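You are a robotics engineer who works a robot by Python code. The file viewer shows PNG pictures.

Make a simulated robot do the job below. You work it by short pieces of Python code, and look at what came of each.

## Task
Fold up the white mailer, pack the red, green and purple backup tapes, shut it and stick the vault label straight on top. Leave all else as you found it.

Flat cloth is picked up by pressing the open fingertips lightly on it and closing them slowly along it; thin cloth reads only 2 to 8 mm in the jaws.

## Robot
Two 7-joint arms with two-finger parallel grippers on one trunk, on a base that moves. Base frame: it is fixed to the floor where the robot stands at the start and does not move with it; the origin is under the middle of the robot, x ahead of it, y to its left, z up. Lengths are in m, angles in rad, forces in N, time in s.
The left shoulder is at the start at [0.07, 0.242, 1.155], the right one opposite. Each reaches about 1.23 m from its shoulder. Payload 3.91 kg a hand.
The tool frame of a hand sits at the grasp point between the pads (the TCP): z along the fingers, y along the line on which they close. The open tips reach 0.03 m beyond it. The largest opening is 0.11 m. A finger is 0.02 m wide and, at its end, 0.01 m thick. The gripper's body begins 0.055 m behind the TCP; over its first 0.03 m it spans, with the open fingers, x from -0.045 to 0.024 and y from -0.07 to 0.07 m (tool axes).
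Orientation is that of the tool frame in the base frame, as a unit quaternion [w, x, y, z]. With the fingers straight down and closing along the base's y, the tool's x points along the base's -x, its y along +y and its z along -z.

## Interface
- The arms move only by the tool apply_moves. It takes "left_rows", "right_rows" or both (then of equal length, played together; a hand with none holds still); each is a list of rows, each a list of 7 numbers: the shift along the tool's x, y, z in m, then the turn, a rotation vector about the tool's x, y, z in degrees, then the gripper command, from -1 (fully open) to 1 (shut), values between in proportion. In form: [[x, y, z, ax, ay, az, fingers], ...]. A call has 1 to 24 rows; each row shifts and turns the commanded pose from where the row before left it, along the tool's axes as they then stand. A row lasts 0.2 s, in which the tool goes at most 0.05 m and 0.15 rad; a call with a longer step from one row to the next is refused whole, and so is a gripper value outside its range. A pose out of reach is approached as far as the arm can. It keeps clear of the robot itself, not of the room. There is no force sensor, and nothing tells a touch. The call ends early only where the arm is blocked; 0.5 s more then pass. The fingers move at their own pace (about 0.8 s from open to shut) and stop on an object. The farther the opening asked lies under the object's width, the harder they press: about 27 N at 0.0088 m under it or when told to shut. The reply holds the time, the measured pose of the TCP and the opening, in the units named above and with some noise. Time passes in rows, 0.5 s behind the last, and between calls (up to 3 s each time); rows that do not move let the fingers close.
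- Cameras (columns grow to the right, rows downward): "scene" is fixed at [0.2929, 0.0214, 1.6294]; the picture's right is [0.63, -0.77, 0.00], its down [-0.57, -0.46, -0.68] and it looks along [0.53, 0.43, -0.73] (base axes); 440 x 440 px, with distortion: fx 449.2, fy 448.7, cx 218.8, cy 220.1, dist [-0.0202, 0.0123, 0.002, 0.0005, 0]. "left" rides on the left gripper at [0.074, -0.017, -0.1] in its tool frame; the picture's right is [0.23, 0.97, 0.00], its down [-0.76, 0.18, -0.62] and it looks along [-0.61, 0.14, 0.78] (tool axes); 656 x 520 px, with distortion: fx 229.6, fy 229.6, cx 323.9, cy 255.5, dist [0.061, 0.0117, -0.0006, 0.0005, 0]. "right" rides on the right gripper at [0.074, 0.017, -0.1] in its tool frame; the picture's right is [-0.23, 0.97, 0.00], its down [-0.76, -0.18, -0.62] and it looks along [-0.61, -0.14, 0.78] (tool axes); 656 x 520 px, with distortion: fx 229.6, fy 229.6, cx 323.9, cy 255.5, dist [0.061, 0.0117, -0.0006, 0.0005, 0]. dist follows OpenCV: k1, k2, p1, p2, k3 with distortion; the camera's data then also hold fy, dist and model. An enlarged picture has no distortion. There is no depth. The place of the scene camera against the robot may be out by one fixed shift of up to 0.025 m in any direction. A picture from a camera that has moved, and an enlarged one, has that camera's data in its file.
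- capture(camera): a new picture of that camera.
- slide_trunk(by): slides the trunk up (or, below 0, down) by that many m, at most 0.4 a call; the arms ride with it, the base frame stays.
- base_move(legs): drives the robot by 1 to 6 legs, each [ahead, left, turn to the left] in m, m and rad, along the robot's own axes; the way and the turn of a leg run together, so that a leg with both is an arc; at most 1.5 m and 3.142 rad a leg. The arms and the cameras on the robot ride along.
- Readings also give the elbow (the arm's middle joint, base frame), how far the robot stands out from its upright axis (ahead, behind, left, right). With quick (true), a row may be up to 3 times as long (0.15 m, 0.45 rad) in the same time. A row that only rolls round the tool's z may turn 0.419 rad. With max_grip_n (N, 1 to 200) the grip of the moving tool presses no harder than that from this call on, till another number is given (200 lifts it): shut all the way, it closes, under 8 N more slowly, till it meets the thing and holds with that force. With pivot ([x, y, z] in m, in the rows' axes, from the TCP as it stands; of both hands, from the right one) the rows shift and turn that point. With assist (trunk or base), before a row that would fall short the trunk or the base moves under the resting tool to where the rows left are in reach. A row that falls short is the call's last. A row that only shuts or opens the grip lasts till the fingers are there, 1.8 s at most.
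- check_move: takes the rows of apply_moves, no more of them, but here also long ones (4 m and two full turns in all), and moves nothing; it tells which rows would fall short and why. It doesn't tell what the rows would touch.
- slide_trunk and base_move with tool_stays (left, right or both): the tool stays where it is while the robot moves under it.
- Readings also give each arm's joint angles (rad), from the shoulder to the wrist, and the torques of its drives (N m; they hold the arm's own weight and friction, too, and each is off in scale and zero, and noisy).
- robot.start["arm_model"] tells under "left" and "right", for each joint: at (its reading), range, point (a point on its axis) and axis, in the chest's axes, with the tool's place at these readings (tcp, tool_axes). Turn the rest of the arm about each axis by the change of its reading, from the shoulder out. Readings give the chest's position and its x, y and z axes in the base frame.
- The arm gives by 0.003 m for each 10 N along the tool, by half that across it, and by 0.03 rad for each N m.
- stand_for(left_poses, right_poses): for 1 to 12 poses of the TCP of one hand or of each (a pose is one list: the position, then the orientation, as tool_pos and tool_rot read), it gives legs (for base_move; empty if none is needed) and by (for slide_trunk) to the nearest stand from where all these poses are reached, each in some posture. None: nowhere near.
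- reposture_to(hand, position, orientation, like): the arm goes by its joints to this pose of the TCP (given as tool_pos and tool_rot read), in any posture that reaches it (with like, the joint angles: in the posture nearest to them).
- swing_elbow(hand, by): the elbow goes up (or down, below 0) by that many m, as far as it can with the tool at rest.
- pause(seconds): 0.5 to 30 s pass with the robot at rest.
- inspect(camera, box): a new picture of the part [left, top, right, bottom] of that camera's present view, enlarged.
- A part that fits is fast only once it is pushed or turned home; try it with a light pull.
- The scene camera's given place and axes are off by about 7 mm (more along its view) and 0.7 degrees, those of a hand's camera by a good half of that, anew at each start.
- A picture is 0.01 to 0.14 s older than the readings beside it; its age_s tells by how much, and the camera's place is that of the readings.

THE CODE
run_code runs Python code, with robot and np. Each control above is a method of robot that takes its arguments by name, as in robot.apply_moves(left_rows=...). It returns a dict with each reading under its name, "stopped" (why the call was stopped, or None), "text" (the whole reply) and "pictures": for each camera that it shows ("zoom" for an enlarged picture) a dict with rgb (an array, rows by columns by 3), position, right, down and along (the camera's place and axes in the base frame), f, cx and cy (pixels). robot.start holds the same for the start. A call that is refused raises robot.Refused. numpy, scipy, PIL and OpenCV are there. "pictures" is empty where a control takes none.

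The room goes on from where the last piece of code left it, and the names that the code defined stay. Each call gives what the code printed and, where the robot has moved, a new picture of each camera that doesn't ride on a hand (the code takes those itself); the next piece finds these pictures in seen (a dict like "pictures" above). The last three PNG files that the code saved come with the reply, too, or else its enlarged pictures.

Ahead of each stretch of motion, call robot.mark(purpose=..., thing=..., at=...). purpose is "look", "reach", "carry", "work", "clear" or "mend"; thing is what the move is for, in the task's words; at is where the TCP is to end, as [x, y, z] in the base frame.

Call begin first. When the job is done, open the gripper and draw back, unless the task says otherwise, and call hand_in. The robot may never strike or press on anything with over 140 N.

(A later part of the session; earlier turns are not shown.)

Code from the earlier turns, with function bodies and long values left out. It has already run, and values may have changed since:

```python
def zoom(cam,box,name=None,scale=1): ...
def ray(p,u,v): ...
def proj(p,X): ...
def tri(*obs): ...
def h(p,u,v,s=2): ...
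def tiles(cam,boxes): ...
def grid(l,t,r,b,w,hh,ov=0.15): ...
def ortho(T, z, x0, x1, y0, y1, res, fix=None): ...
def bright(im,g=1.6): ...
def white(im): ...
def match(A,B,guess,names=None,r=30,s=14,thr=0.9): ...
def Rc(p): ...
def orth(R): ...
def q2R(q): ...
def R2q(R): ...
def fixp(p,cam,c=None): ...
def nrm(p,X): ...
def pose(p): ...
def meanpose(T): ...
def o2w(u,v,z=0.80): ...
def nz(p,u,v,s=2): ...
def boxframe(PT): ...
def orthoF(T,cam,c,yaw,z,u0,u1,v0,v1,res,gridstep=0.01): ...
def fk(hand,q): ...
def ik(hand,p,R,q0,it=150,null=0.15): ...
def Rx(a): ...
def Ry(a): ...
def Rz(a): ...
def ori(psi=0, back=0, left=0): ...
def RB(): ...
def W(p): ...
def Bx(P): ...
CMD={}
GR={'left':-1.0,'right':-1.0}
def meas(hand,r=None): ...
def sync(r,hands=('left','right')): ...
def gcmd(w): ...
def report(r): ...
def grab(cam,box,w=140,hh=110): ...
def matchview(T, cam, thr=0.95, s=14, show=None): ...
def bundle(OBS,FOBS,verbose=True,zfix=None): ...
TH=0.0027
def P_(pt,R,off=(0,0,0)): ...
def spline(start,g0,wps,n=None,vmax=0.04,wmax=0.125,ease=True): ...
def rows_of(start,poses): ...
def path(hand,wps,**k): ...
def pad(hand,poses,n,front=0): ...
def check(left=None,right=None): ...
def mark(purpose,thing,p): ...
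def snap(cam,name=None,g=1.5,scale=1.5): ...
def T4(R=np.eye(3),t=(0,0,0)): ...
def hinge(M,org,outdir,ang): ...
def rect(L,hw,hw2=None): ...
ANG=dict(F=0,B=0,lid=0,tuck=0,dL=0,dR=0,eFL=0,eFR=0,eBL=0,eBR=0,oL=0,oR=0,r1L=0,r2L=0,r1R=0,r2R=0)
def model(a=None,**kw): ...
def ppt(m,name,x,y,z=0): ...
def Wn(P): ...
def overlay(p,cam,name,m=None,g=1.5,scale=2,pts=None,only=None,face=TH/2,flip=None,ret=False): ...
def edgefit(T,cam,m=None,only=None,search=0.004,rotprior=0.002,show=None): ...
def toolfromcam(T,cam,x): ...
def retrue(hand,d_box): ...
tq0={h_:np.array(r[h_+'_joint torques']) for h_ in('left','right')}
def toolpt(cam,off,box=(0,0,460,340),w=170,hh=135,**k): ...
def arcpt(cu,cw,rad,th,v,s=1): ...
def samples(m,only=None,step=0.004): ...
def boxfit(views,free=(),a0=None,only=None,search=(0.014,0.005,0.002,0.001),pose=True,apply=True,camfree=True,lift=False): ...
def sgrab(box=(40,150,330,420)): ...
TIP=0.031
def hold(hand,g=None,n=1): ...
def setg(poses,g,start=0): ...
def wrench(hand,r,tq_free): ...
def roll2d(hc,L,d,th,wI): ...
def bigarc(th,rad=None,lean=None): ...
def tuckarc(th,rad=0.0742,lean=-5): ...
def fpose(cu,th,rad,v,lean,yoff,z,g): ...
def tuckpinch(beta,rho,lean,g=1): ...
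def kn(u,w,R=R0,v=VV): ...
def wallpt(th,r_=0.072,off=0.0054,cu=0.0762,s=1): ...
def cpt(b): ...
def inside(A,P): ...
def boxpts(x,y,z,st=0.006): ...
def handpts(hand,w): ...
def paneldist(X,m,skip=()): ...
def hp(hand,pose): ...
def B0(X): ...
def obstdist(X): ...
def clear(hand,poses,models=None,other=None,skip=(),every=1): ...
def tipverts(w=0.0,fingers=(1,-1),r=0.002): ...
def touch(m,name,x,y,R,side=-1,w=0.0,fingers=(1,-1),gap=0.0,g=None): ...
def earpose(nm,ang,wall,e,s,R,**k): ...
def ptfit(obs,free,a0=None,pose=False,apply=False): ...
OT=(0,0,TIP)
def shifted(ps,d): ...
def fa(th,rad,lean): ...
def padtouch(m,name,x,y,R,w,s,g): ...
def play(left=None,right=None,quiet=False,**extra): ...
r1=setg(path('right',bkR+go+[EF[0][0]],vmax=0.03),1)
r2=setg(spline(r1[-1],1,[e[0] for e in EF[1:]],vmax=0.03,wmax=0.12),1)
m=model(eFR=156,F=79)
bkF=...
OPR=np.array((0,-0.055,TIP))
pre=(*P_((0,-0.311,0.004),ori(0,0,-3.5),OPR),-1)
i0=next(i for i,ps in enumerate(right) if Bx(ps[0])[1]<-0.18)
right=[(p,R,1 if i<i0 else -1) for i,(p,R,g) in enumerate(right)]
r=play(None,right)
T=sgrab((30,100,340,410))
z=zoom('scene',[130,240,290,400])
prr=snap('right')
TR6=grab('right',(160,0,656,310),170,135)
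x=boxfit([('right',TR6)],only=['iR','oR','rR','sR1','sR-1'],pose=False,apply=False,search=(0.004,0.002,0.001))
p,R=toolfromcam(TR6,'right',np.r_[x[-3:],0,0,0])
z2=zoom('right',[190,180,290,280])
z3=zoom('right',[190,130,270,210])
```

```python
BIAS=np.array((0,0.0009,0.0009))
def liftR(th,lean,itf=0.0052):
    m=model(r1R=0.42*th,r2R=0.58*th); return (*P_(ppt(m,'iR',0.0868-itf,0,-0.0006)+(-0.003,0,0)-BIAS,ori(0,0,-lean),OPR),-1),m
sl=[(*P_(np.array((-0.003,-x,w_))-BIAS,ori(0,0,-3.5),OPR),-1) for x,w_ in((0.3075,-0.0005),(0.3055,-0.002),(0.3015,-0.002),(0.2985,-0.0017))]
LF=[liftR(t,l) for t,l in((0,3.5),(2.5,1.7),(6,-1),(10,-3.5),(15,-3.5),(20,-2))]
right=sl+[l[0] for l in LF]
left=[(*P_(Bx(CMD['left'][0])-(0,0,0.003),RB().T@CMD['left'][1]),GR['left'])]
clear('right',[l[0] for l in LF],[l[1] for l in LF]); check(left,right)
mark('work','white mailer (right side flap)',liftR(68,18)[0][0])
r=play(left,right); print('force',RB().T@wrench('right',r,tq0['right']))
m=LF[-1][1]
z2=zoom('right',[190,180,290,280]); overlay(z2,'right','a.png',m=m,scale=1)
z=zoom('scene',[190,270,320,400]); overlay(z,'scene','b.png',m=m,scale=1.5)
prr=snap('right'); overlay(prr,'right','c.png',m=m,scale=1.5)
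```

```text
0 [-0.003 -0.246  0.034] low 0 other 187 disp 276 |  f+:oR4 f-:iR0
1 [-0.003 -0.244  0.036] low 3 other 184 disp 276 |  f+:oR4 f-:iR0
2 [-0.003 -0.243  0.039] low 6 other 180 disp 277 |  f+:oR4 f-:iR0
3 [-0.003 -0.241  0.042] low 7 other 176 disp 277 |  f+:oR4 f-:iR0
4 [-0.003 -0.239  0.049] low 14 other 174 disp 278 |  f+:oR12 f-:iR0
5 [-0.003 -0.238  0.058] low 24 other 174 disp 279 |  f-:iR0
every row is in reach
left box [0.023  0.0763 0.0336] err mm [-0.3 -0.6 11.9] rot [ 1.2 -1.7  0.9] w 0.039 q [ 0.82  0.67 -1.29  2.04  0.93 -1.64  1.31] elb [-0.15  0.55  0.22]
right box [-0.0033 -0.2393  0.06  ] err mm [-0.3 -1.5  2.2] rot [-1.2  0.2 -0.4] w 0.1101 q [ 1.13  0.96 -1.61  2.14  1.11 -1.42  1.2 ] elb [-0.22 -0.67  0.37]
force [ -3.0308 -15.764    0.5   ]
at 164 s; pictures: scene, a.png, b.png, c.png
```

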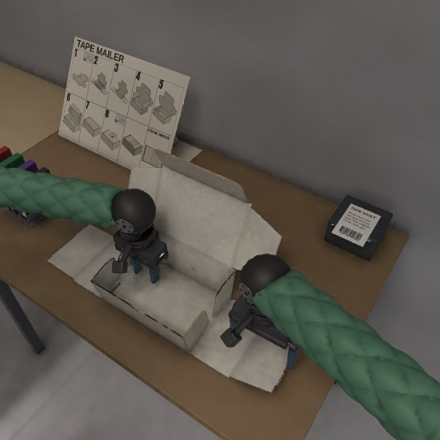

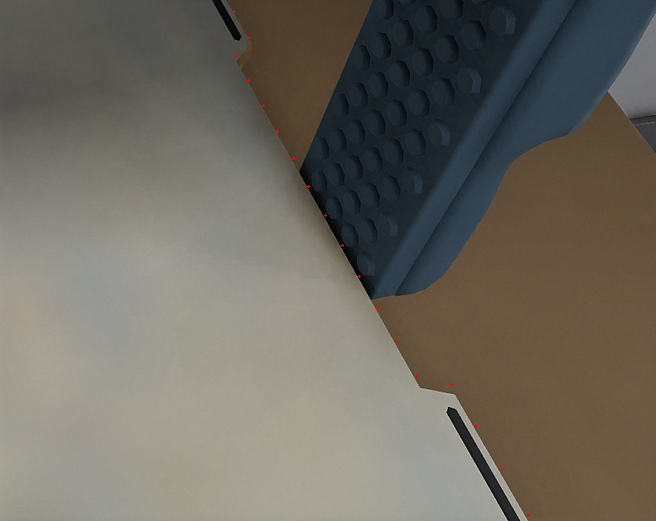

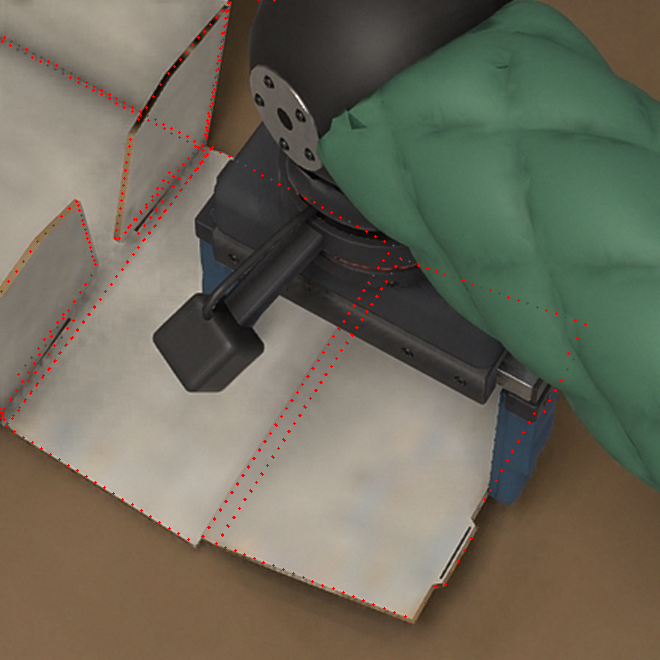

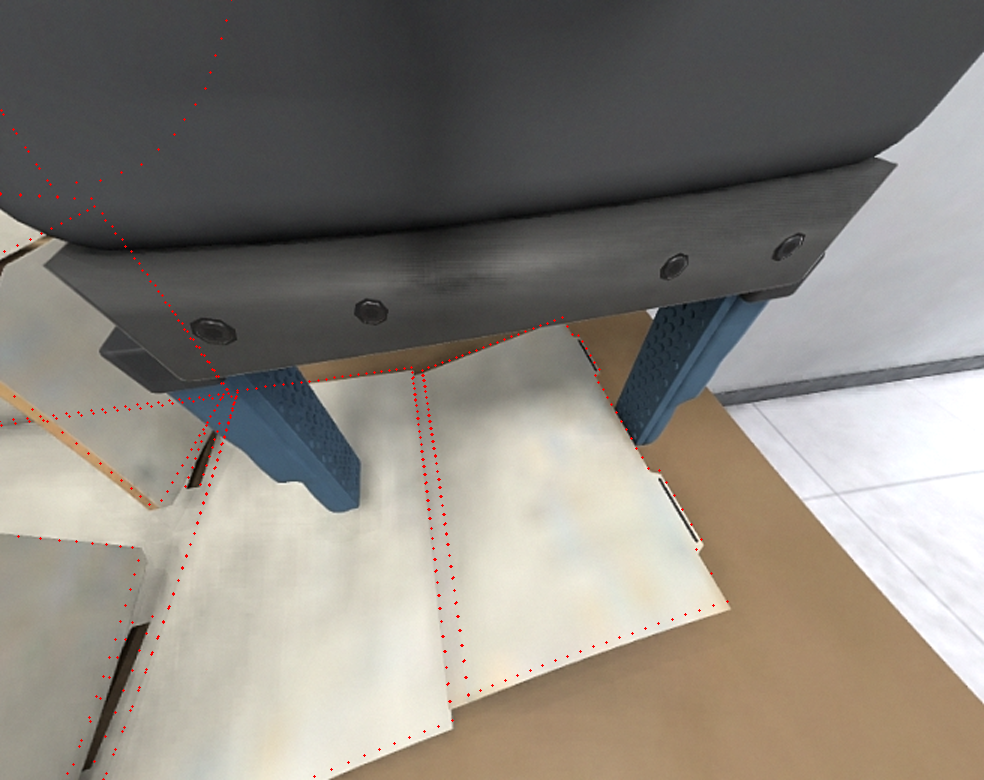

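```python
LF=[liftR(t,l) for t,l in((24,-0.5),(30,2),(37,5),(44,8),(51,11),(58,14),(64,16.5),(68,18),(69,18.5))]
rel=[liftR(67,19,-0.006)[0]]
wp=[(*P_((0,-0.255,0.098),ori(0,0,-29),OT),1),(*P_((0,-0.312,0.068),ori(0,0,-39),OT),1),(*P_((0,-0.316,0.02),ori(0,0,-45),OT),1)]
go=setg(spline(rel[-1],1,wp,vmax=0.03),1)
right=[l[0] for l in LF]+rel+go
clear('right',[l[0] for l in LF][-3:],[l[1] for l in LF][-3:])
ws=[max(0,0.11-0.0275*max(0,i-0.5)) for i in range(len(go))]
clear('right',[(p,R,gcmd(w_)) for (p,R,g),w_ in zip(go,ws)],model(r1R=15,r2R=20)); check(None,right)
r=play(None,[l[0] for l in LF],quiet=True); print('force',RB().T@wrench('right',r,tq0['right']))
prr=snap('right'); overlay(prr,'right','a.png',m=LF[-1][1],scale=1.5)
mark('reach','white mailer (right side flap)',go[-1][0])
r=play(None,rel+go); tq0['right']=np.array(r['right_joint torques'])
T=sgrab((130,230,340,410))
boxfit([('scene',T)],free=('r1R','r2R','oR'),a0=dict(ANG,r1R=12,r2R=15),only=['iR','oR','rR','base','sR1','sR-1','F'],pose=False,search=(0.012,0.005,0.002,0.001))
z=zoom('scene',[190,270,320,400]); overlay(z,'scene','b.png',scale=1.5)
prr=snap('right'); overlay(prr,'right','c.png',scale=1.5)
```

```text
0 [-0.003 -0.209  0.122] low 73 other 147 disp 294 |  f-:iR0
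1 [-0.003 -0.205  0.125] low 75 other 143 disp 295 |  f-:iR0
2 [-0.003 -0.204  0.126] low 76 other 142 disp 296 |  f-:iR0
0 [-0.002 -0.219  0.135] low 83 other 157 disp 298 | 
1 [-0.001 -0.241  0.132] low 80 other 185 disp 294 | 
2 [ 0.    -0.27   0.125] low 76 other 226 disp 288 | 
3 [ 0.    -0.302  0.114] low 71 other 269 disp 283 | 
4 [ 0.    -0.328  0.098] low 63 other 305 disp 281 | 
5 [-0.    -0.335  0.075] low 45 other 317 disp 278 | 
6 [ 0.    -0.338  0.051] low 21 other 321 disp 274 | 
7 [ 0.    -0.338  0.042] low 12 other 322 disp 273 | 
every row is in reach
force [ 0.6725  0.6307 -3.5   ]
left box [0.0231 0.0763 0.0336] err mm [-0.2 -0.5 11.9] rot [ 1.1 -1.7  0.9] w 0.0393 q [ 0.82  0.67 -1.29  2.04  0.93 -1.64  1.31] elb [-0.15  0.55  0.22]
right box [-0.0021 -0.3371  0.0421] err mm [-2.1  0.9  0.2] rot [ 0.2 -0.2 -0. ] w 0.0002 q [ 0.86  1.26 -1.42  1.94  2.01 -0.79  0.21] elb [-0.37 -0.74  0.39]
shift mm [-0.  0.] yaw -0.0 {'r1R': np.float64(-22.1), 'r2R': np.float64(24.1), 'oR': np.float64(0.5)} cams [ 0. -0. -0.] med 0.41 {'F': 53, 'base': 38, 'iR': 76, 'oR': 45, 'rR': 2, 'sR-1': 6, 'sR1': 5}
at 168 s; pictures: scene, a.png, b.png, c.png
```

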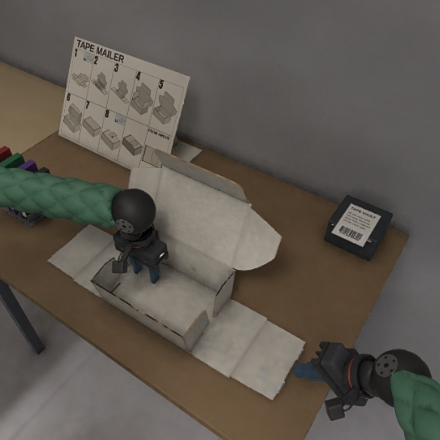

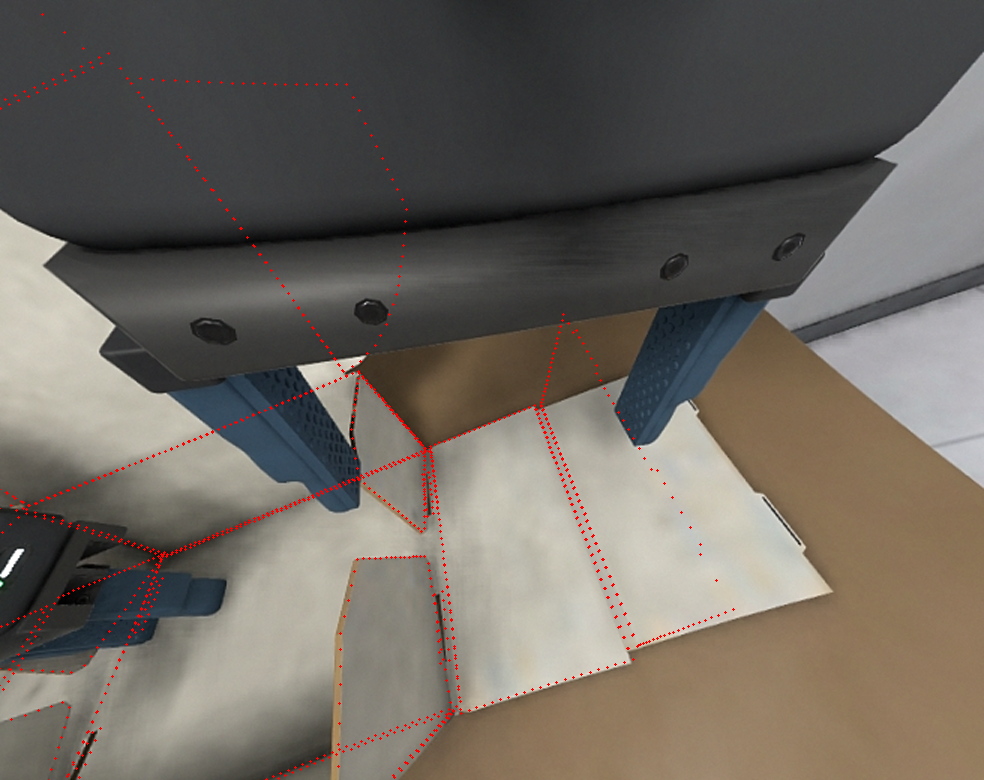

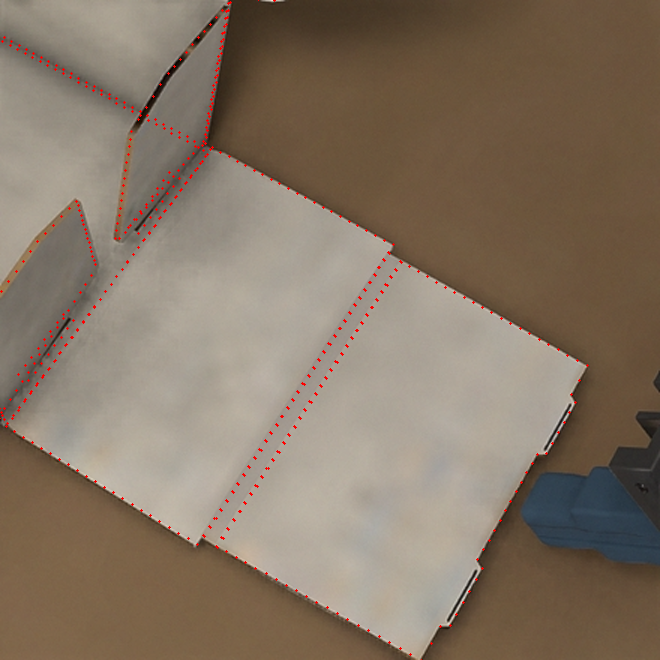

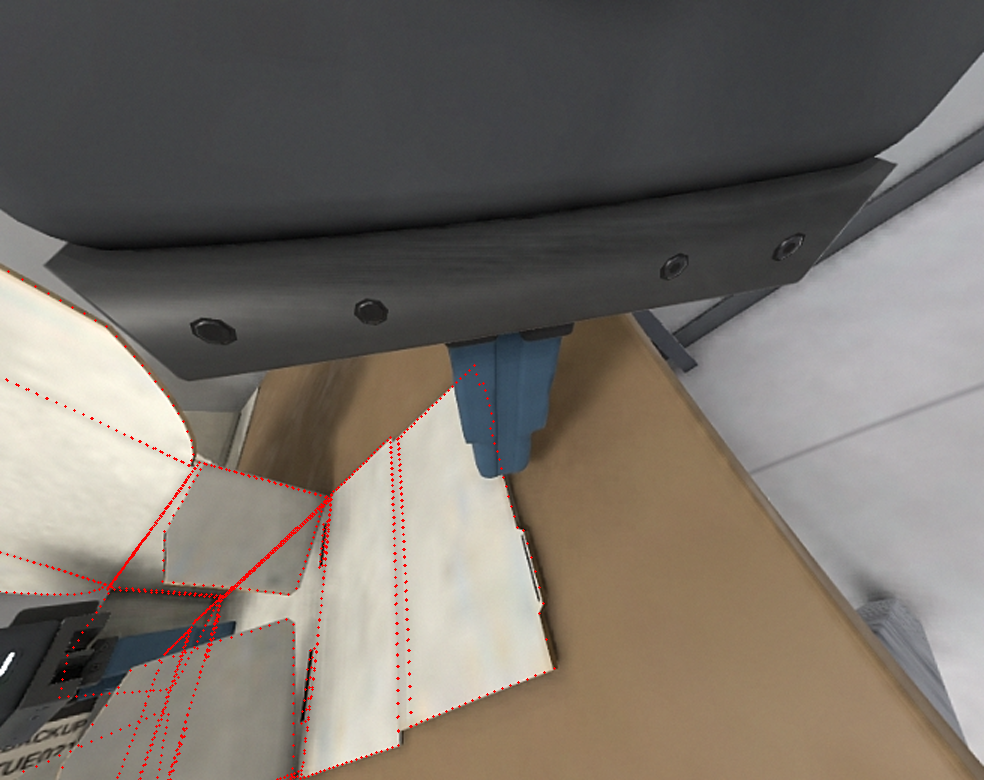

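```python
TR6=grab('right',(270,0,480,280),110,88)
x=boxfit([('right',TR6),('scene',T)],free=('r1R','r2R','oR'),a0=dict(ANG,r1R=0,r2R=2,oR=0),only=['iR','oR','rR','sR1','sR-1'],pose=False,apply=False,search=(0.003,0.0015,0.0008))
z2=zoom('right',[270,10,420,130]); overlay(z2,'right','a.png',scale=2,only=[])
z=zoom('scene',[215,340,295,420]); overlay(z,'scene','b.png',scale=2,only=[])
z3=zoom('right',[280,120,350,176]); overlay(z3,'right','c.png',scale=2,only=[])
```

```text
shift mm [-0.  0.] yaw -0.0 {'r1R': np.float64(-14.1), 'r2R': np.float64(16.4), 'oR': np.float64(0.2)} cams [-0.1 -0.1 -0.6  0.  -0.  -0. ] med 0.21 {'iR': 130, 'oR': 110, 'rR': 4, 'sR-1': 24, 'sR1': 23}
at 168 s; pictures: a.png, b.png, c.png
```

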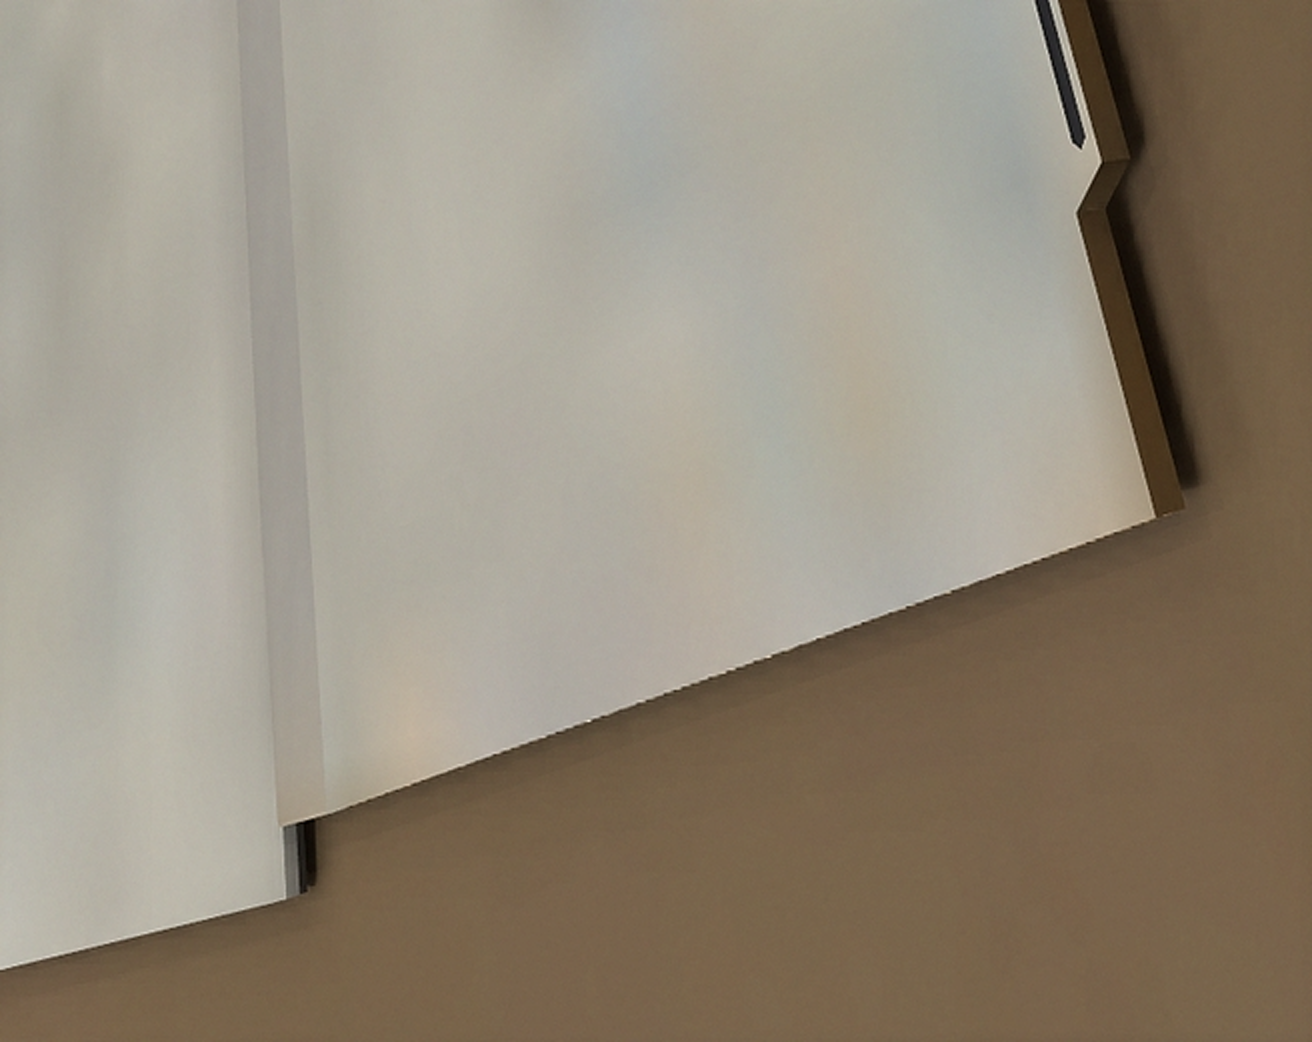

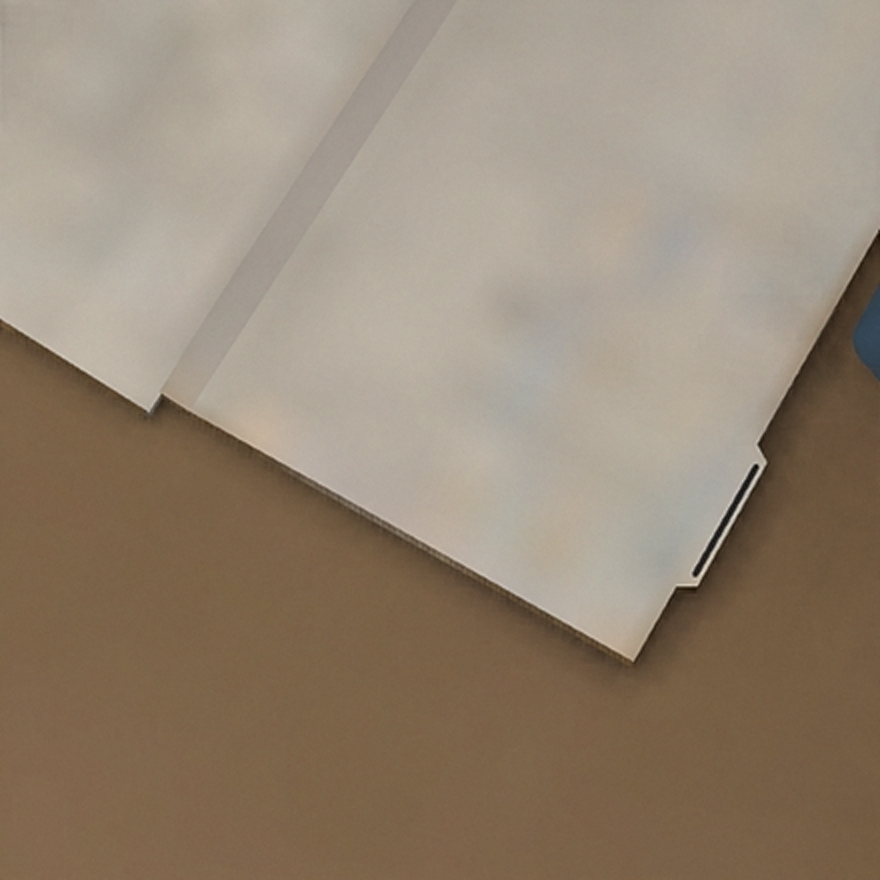

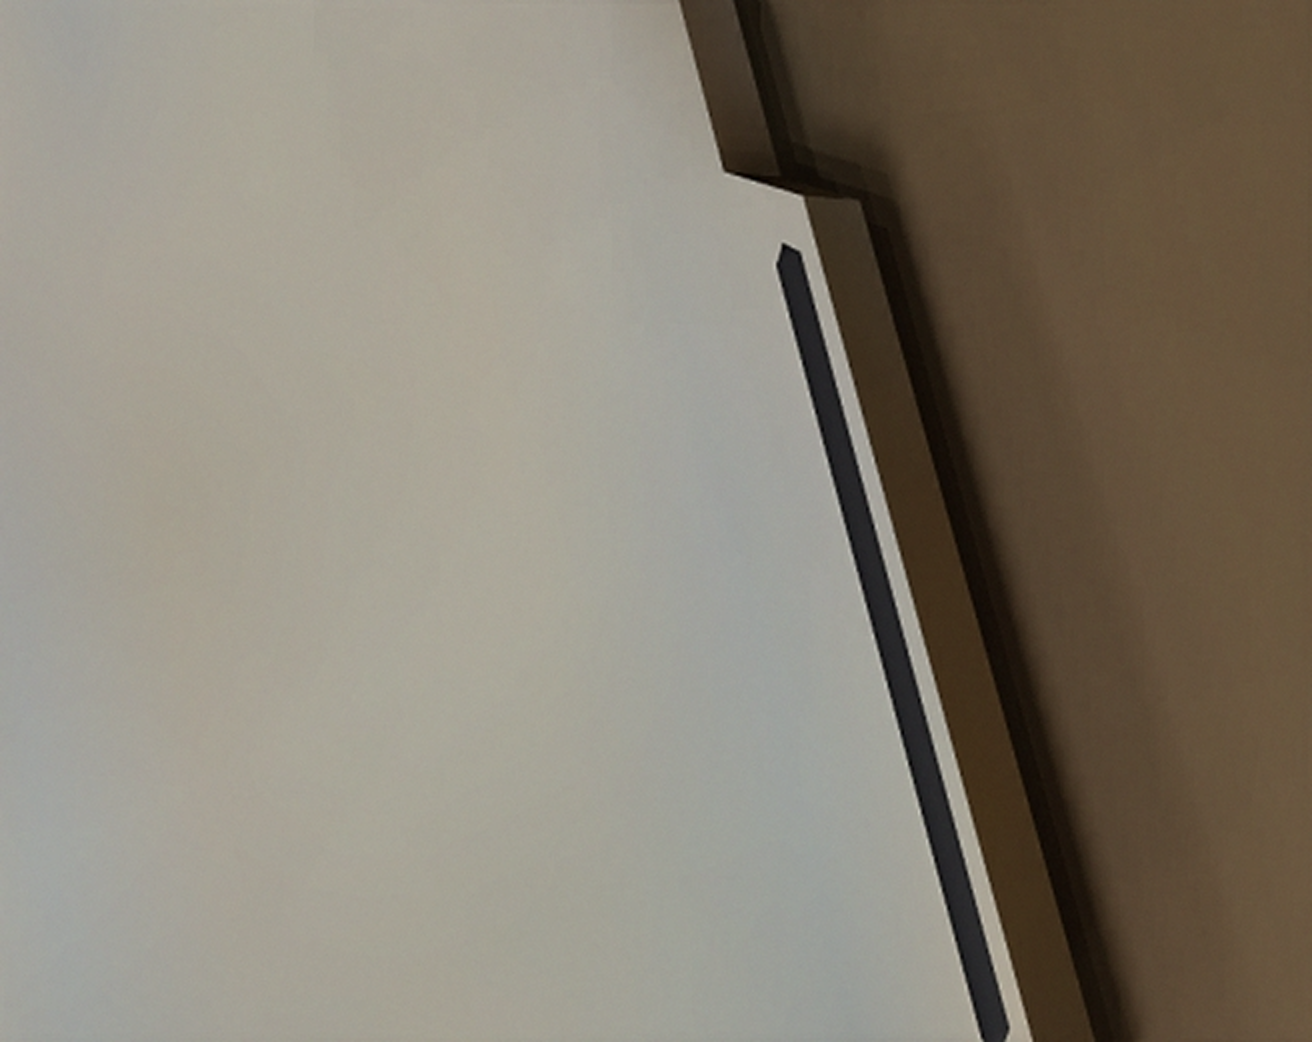

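```python
def dray(p,cam,u,v,sc=2,flip=None):
    q=fixp(p,cam); hh,ww=p['rgb'].shape[:2]
    if (q['down'][2]>0 if flip is None else flip): u,v=ww*sc-1-u,hh*sc-1-v
    return ray(q,(u+.5)/sc-.5,(v+.5)/sc-.5)
def tri2(*rs):
    A=sum(np.eye(3)-np.outer(d,d) for o,d in rs); b=sum((np.eye(3)-np.outer(d,d))@o for o,d in rs); X=np.linalg.solve(A,b)
    return Bx(X),round(1000*max(np.linalg.norm(np.cross(X-o,d)) for o,d in rs),2)
for nm,a,b in(('outer corner',(287,898),(149,413)),('rim start',(280,826),(163,395)),('rim end',(325,816),(197,411)),('inner corner',(1155,517),(635,659)),('tab a',(1078,212),(678,587)),('tab b',(1102,160),(697,586))):
    print(nm,tri2(dray(z2,'right',*a),dray(z,'scene',*b)))
za=zoom('right',[360,10,410,50]); overlay(za,'right','a.png',scale=2,only=[])
zb=zoom('scene',[222,365,252,395]); overlay(zb,'scene','b.png',scale=2,only=[])
```

```text
outer corner (array([-0.0777, -0.2093,  0.0026]), np.float64(0.36))
rim start (array([-0.0736, -0.2097,  0.003 ]), np.float64(0.5))
rim end (array([-0.0734, -0.2166,  0.0038]), np.float64(0.17))
inner corner (array([-0.0706, -0.3021,  0.0052]), np.float64(0.19))
tab a (array([-0.0555, -0.3024,  0.0052]), np.float64(0.33))
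tab b (array([-0.0534, -0.305 ,  0.0049]), np.float64(0.35))
at 168 s; pictures: a.png, b.png
```

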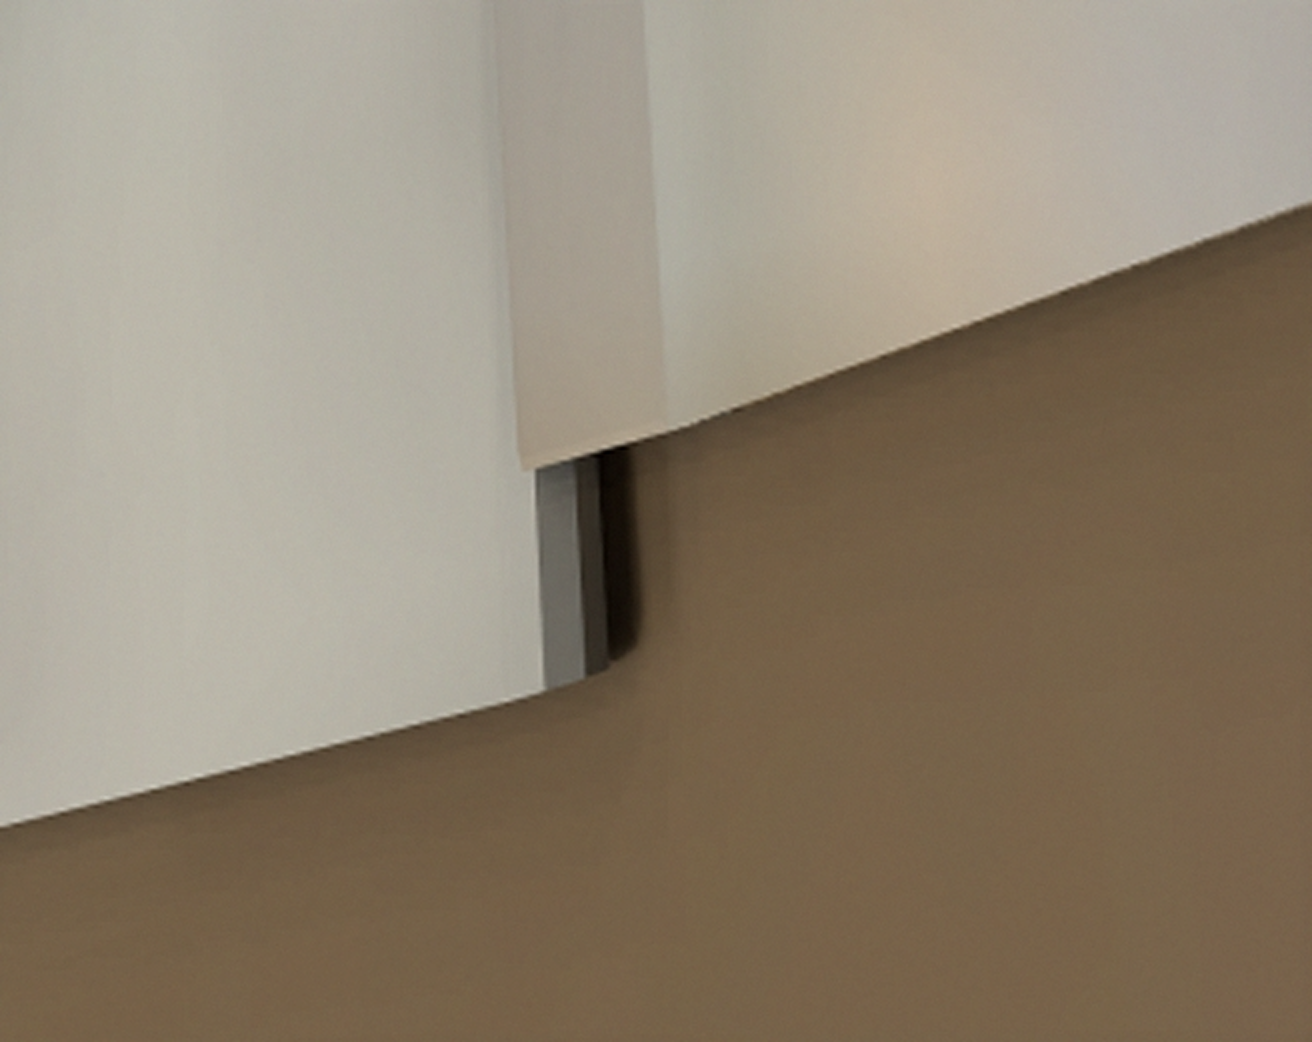

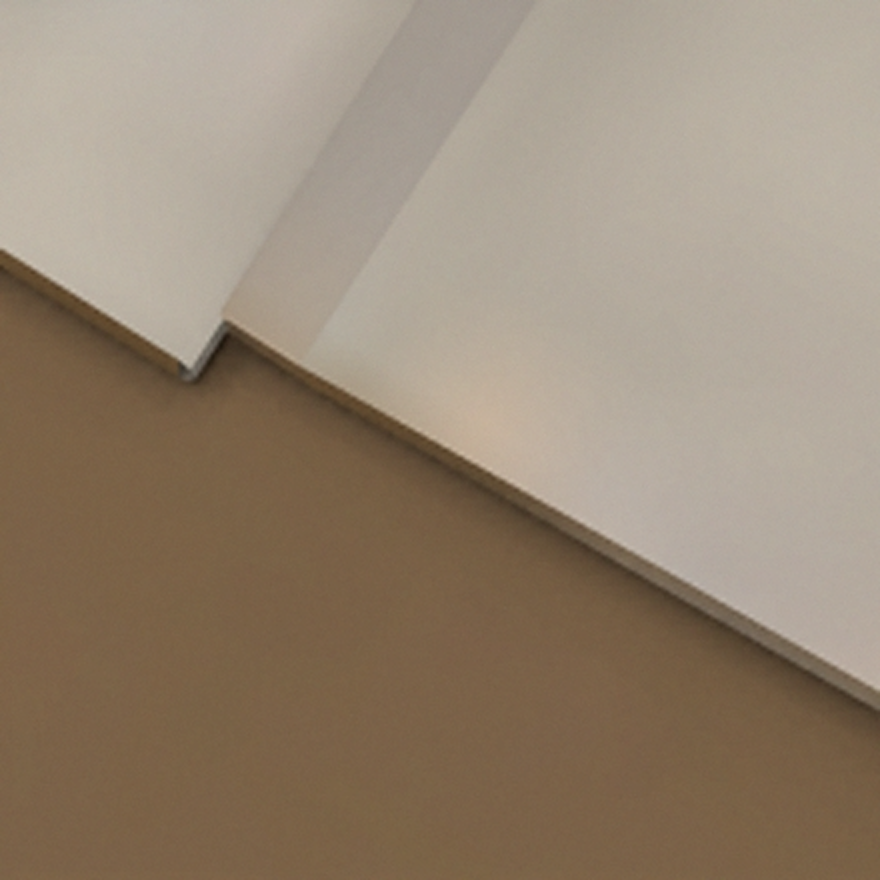

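```python
ANG.update(r1R=0.8,r2R=0.8,oR=0)
pre=(*P_(np.array((-0.003,-0.309,0.003))-BIAS,ori(0,0,-2.5),OPR),-1)
right=setg(path('right',[(*P_((-0.001,-0.285,0.034),ori(0,0,-20),OT),-1),(*P_((-0.003,-0.258,0.02),ori(0,0,-6),OT),-1),pre],wmax=0.13),-1)
ws=[min(0.11,0.0275*max(0,i-0.0)) for i in range(len(right))]
clear('right',[(p,R,gcmd(w_)) for (p,R,g),w_ in zip(right,ws)]); clear('right',right[:4]); check(None,right)
mark('mend','white mailer (right side flap)',right[-1][0])
r=play(None,right); tq0['right']=np.array(r['right_joint torques'])
TR6=grab('right',(160,0,656,310),170,135)
x=boxfit([('right',TR6)],only=['iR','oR','rR','sR1','sR-1'],pose=False,apply=False,search=(0.004,0.002,0.001)); print('cam shift box',1000*RB().T@x[-3:])
p,R=toolfromcam(TR6,'right',np.r_[x[-3:],0,0,0]); print('pad',Bx(p+R@OPR),'inner',Bx(p+R@np.array((0,.055,TIP))),'cmd',Bx(CMD['right'][0]+CMD['right'][1]@OPR))
z2=zoom('right',[190,180,290,280]); overlay(z2,'right','a.png',scale=1.5)
```

```text
0 [ 0.    -0.335  0.046] low 16 other 319 disp 273 | 
1 [-0.    -0.325  0.056] low 16 other 299 disp 274 | 
2 [-0.    -0.311  0.062] low 16 other 274 disp 274 | 
3 [-0.001 -0.295  0.063] low 16 other 247 disp 275 | 
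4 [-0.002 -0.274  0.059] low 15 other 214 disp 277 | 
5 [-0.003 -0.259  0.047] low 10 other 201 disp 277 |  f+:oR18 f-:iR11
6 [-0.003 -0.256  0.035] low 1 other 197 disp 276 |  f+:oR4 f-:iR7
0 [ 0.    -0.335  0.046] low -20 other 276 disp 273 | 
1 [-0.    -0.325  0.056] low -7 other 264 disp 274 | 
2 [-0.    -0.311  0.062] low 3 other 249 disp 274 | 
3 [-0.001 -0.295  0.063] low 12 other 234 disp 275 | 
every row is in reach
left box [0.0231 0.0762 0.0336] err mm [-0.2 -0.6 11.9] rot [ 1.2 -1.7  0.9] w 0.0393 q [ 0.82  0.67 -1.29  2.03  0.92 -1.64  1.31] elb [-0.15  0.55  0.22]
right box [-0.0039 -0.2561  0.0363] err mm [-0.9  0.2  0.8] rot [ 0.  -0.   0.1] w 0.1096 q [ 1.07  1.01 -1.59  2.11  1.12 -1.29  1.12] elb [-0.25 -0.68  0.36]
shift mm [ 0. -0.] yaw -0.0 {} cams [-1.   0.4  0.9] med 0.08 {'iR': 76, 'oR': 17, 'rR': 2, 'sR-1': 15, 'sR1': 18}
cam shift box [-0.9501  0.5433  0.9276]
pad [-0.0028 -0.3101  0.0036] inner [-0.003  -0.2002  0.0084] cmd [-0.003  -0.3099  0.0021]
at 170 s; pictures: scene, a.png
```

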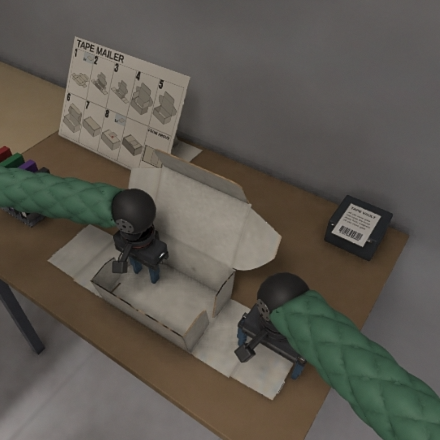

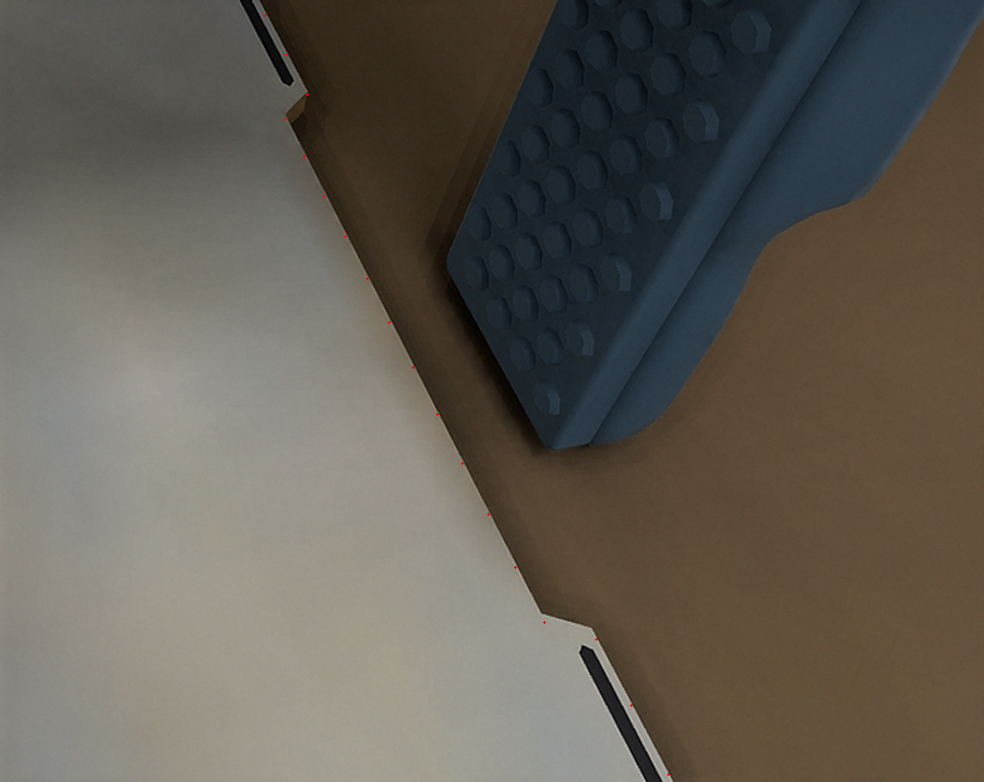

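```python
BIAS=np.array((0,0.0003,0.0012))
def liftR(th,lean,s=0.0025,itf=0.0055):
    m=model(r1R=0.25*th,r2R=0.75*th); return (*P_(ppt(m,'iR',0.0865-itf,0,-TH/2)+(-0.003,0,0)-BIAS,ori(0,0,-lean),(0,-0.055,TIP-s)),-1),m
sl=[(*P_(np.array((-0.003,-x,w_))-BIAS,ori(0,0,-3.2),OPR),-1) for x,w_ in((0.3065,-0.0012),(0.3045,-0.0022),(0.3008,-0.0022),(0.2978,-0.0018))]
LF=[liftR(t,l) for t,l in((2,3.2),(4.5,2.5),(8,2),(13,3.5),(19,7),(25,12),(29,16),(31,18))]
right=sl+[l[0] for l in LF]
mark('mend','white mailer (right side flap)',liftR(73,44,0.026)[0][0])
r=play(None,right); print('force',RB().T@wrench('right',r,tq0['right']))
m=LF[-1][1]
z2=zoom('right',[190,180,290,280]); overlay(z2,'right','a.png',m=m,scale=1.5)
z=zoom('scene',[190,270,320,400]); overlay(z,'scene','b.png',m=m,scale=1.5)
prr=snap('right'); overlay(prr,'right','c.png',m=m,scale=1.5)
```

```text
left box [0.0254 0.0775 0.0335] err mm [ 2.2  0.6 11.8] rot [ 1.2 -1.7  0.9] w 0.0392 q [ 0.82  0.67 -1.29  2.04  0.93 -1.64  1.3 ] elb [-0.16  0.55  0.22]
right box [-0.0026 -0.2431  0.0863] err mm [ 0.4 -0.1  0.6] rot [-0.4  0.1 -0.1] w 0.11 q [ 1.07  1.09 -1.51  2.15  1.33 -1.12  1.  ] elb [-0.28 -0.7   0.38]
force [-0.3537 -5.9971  6.2   ]
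at 173 s; pictures: scene, a.png, b.png, c.png
```

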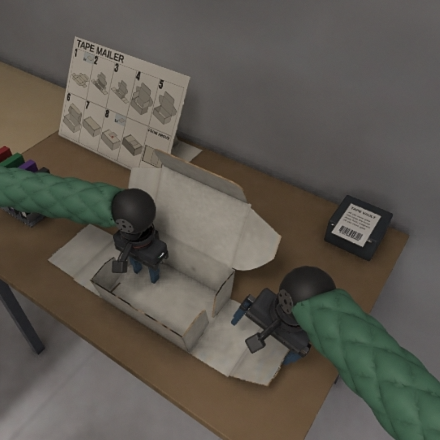

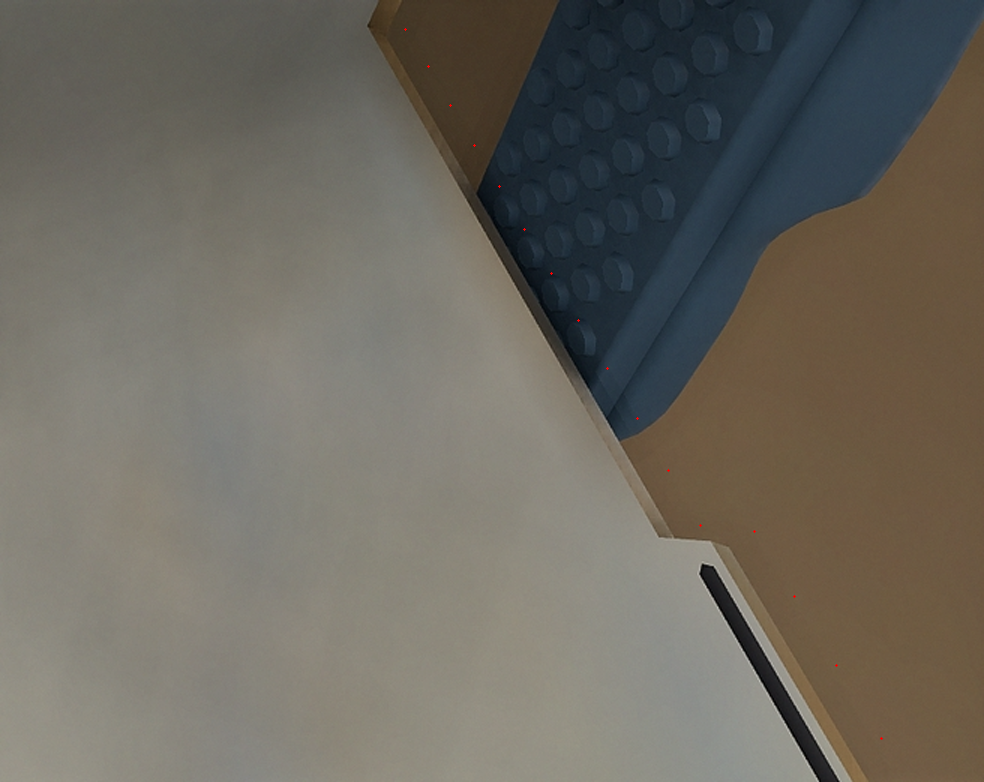

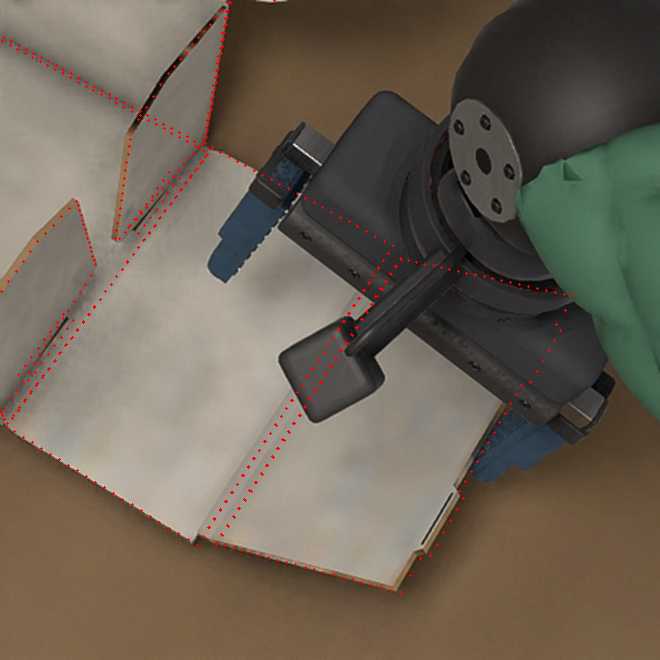

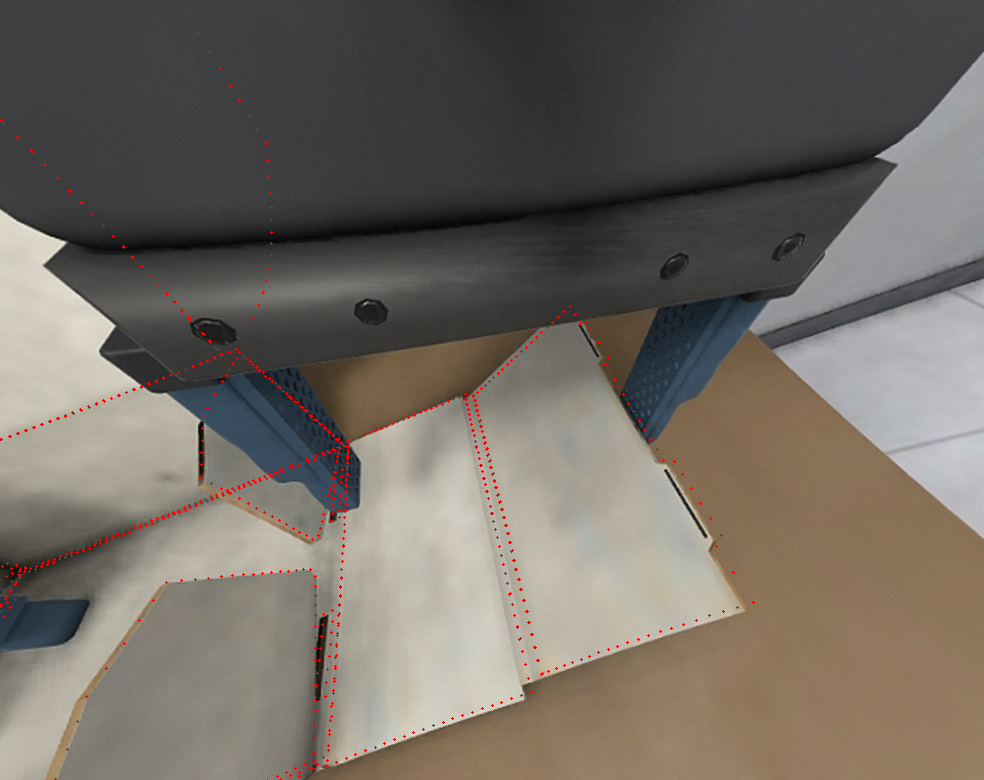

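```python
T=sgrab((30,130,340,410))
boxfit([('scene',T)],free=('r1R','r2R','oR'),a0=dict(ANG,r1R=12,r2R=20),only=['iR','oR','rR','base','sR1','sR-1','F','iL','oL','sL-1'],search=(0.005,0.002,0.001))
def side(sd,a,th): return model(**{'o'+sd:a,'r1'+sd:th/2,'r2'+sd:th/2})
def sidepose(sd,a,th,d,lam,w,fing,u=0.0,gap=0.0,g=None):
    "fing: 'o' outer or 'i' inner finger: its pad's tip edge stands at d along the inner wall; the nearest tip corner touches the outer face"
    t=1 if sd=='L' else -1; m=side(sd,a,th); R=ori(0,0,t*lam); M=m['i'+sd][0]; n=-M[:3,2]
    s=t if fing=='o' else -t; ref=np.array((0,s*w/2,TIP)); V,r_=tipverts(w,(1,-1) if w<0.012 else (s,),0.001)
    off=((V-ref)@R.T@n).min()-r_
    pt=ppt(m,'i'+sd,d,0,0)+n*(TH/2+gap-off); pt[0]=u
    return (*P_(pt,R,ref),gcmd(w) if g is None else g),m
S1=[liftR(t,l,s,0.003) for t,l,s in((37,23,0.009),(44,29,0.013),(51,35,0.019))]
S2=[sidepose('R',a,th,d,lam,w,'o',u=-0.002) for a,th,d,lam,w in((0,59,0.061,40,.11),(0,67,0.057,43,.11),(4,72,0.056,45,.11),(14,73,.056,45,.11),(26,73,.056,45,.10),(38,73,.056,46,.085),(50,73,.056,47,.07),(61,73,.056,47,.07),(70,73,.056,47,.07),(75,73,.056,47,.07))]
clear('right',[s[0] for s in S1+S2],[s[1] for s in S1+S2]); right=[s[0] for s in S1+S2]; check(None,right)
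print(np.round([np.linalg.norm(b[0]-a[0]) for a,b in zip(hold('right')+right,right)],3))
```

```text
shift mm [0.4 1.8] yaw -0.41 {'r1R': np.float64(-6.5), 'r2R': np.float64(36.6), 'oR': np.float64(1.9)} cams [-0. -0. -0.] med 0.35 {'F': 102, 'base': 60, 'iL': 75, 'iR': 39, 'oL': 22, 'oR': 31, 'rR': 3, 'sL-1': 18, 'sR-1': 4, 'sR1': 4}
0 [-0.003 -0.24   0.097] low 43 other 176 disp 286 |  f-:iR0
1 [-0.003 -0.236  0.106] low 47 other 172 disp 287 |  f-:iR1
2 [-0.003 -0.229  0.112] low 49 other 166 disp 288 |  f-:iR1
3 [-0.002 -0.226  0.115] low 49 other 164 disp 287 |  f-:iR0
4 [-0.002 -0.219  0.117] low 50 other 159 disp 286 |  f-:iR0
5 [-0.002 -0.212  0.127] low 58 other 154 disp 289 |  f-:iR0
6 [-0.002 -0.198  0.145] low 76 other 144 disp 295 |  f-:iR0
7 [-0.002 -0.182  0.159] low 94 other 136 disp 300 |  f-:iR0
8 [-0.002 -0.166  0.167] low 107 other 128 disp 304 |  f-:iR0
9 [-0.002 -0.148  0.171] low 116 other 116 disp 305 |  f-:iR0
10 [-0.002 -0.124  0.174] low 119 other 98 disp 308 |  f-:iR0
11 [-0.002 -0.105  0.174] low 120 other 84 disp 311 |  f-:iR0
12 [-0.002 -0.094  0.173] low 119 other 75 disp 313 |  f-:iR0
every row is in reach
[0.013 0.009 0.009 0.005 0.007 0.012 0.023 0.021 0.018 0.019 0.024 0.019
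 0.011]
at 173 s; pictures: scene, 695_zoom.png, 696_zoom.png, 697_zoom.png
```

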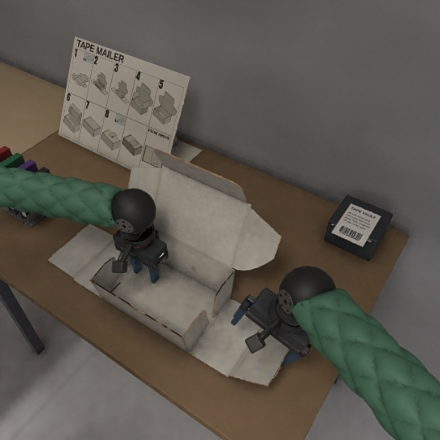

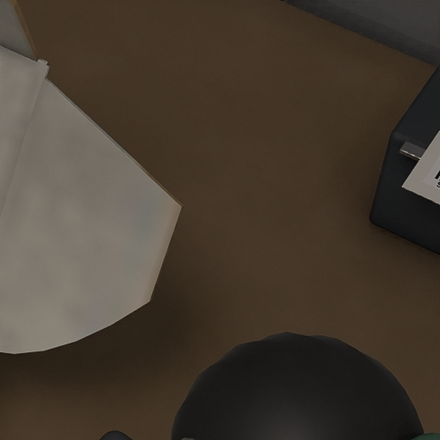

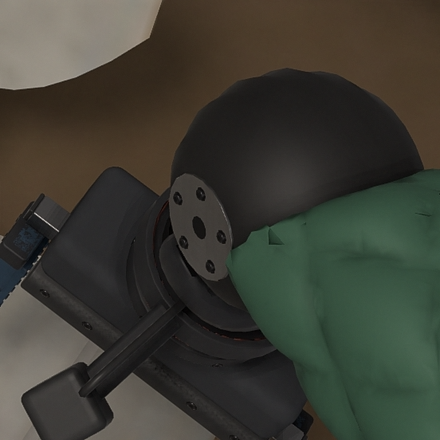

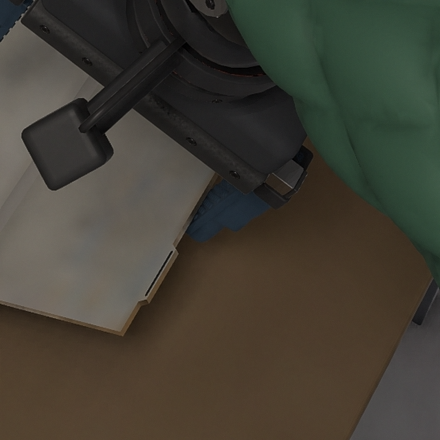

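```python
mark('work','white mailer (right side wall)',right[-1][0])
r=play(None,right); print('force',RB().T@wrench('right',r,tq0['right']))
m=S2[-1][1]
z=zoom('scene',[140,220,300,380]); overlay(z,'scene','b.png',m=m,scale=2)
prr=snap('right'); overlay(prr,'right','c.png',m=m,scale=1.5)
pl=snap('left'); overlay(pl,'left','a.png',m=m,scale=1.5)
```

```text
left box [0.0246 0.0756 0.0335] err mm [ 2.3  0.4 11.8] rot [ 1.1 -1.7  0.9] w 0.0391 q [ 0.82  0.67 -1.29  2.04  0.93 -1.64  1.31] elb [-0.16  0.54  0.22]
right box [-0.0031 -0.094   0.1736] err mm [-1.1  0.4  0.4] rot [-0.1 -0.2  0.1] w 0.0698 q [ 1.04  0.98 -1.41  2.19  1.58 -0.77  0.98] elb [-0.23 -0.68  0.35]
force [ 0.0669 -6.239  -0.5   ]
at 176 s; pictures: scene, b.png, c.png, a.png
```

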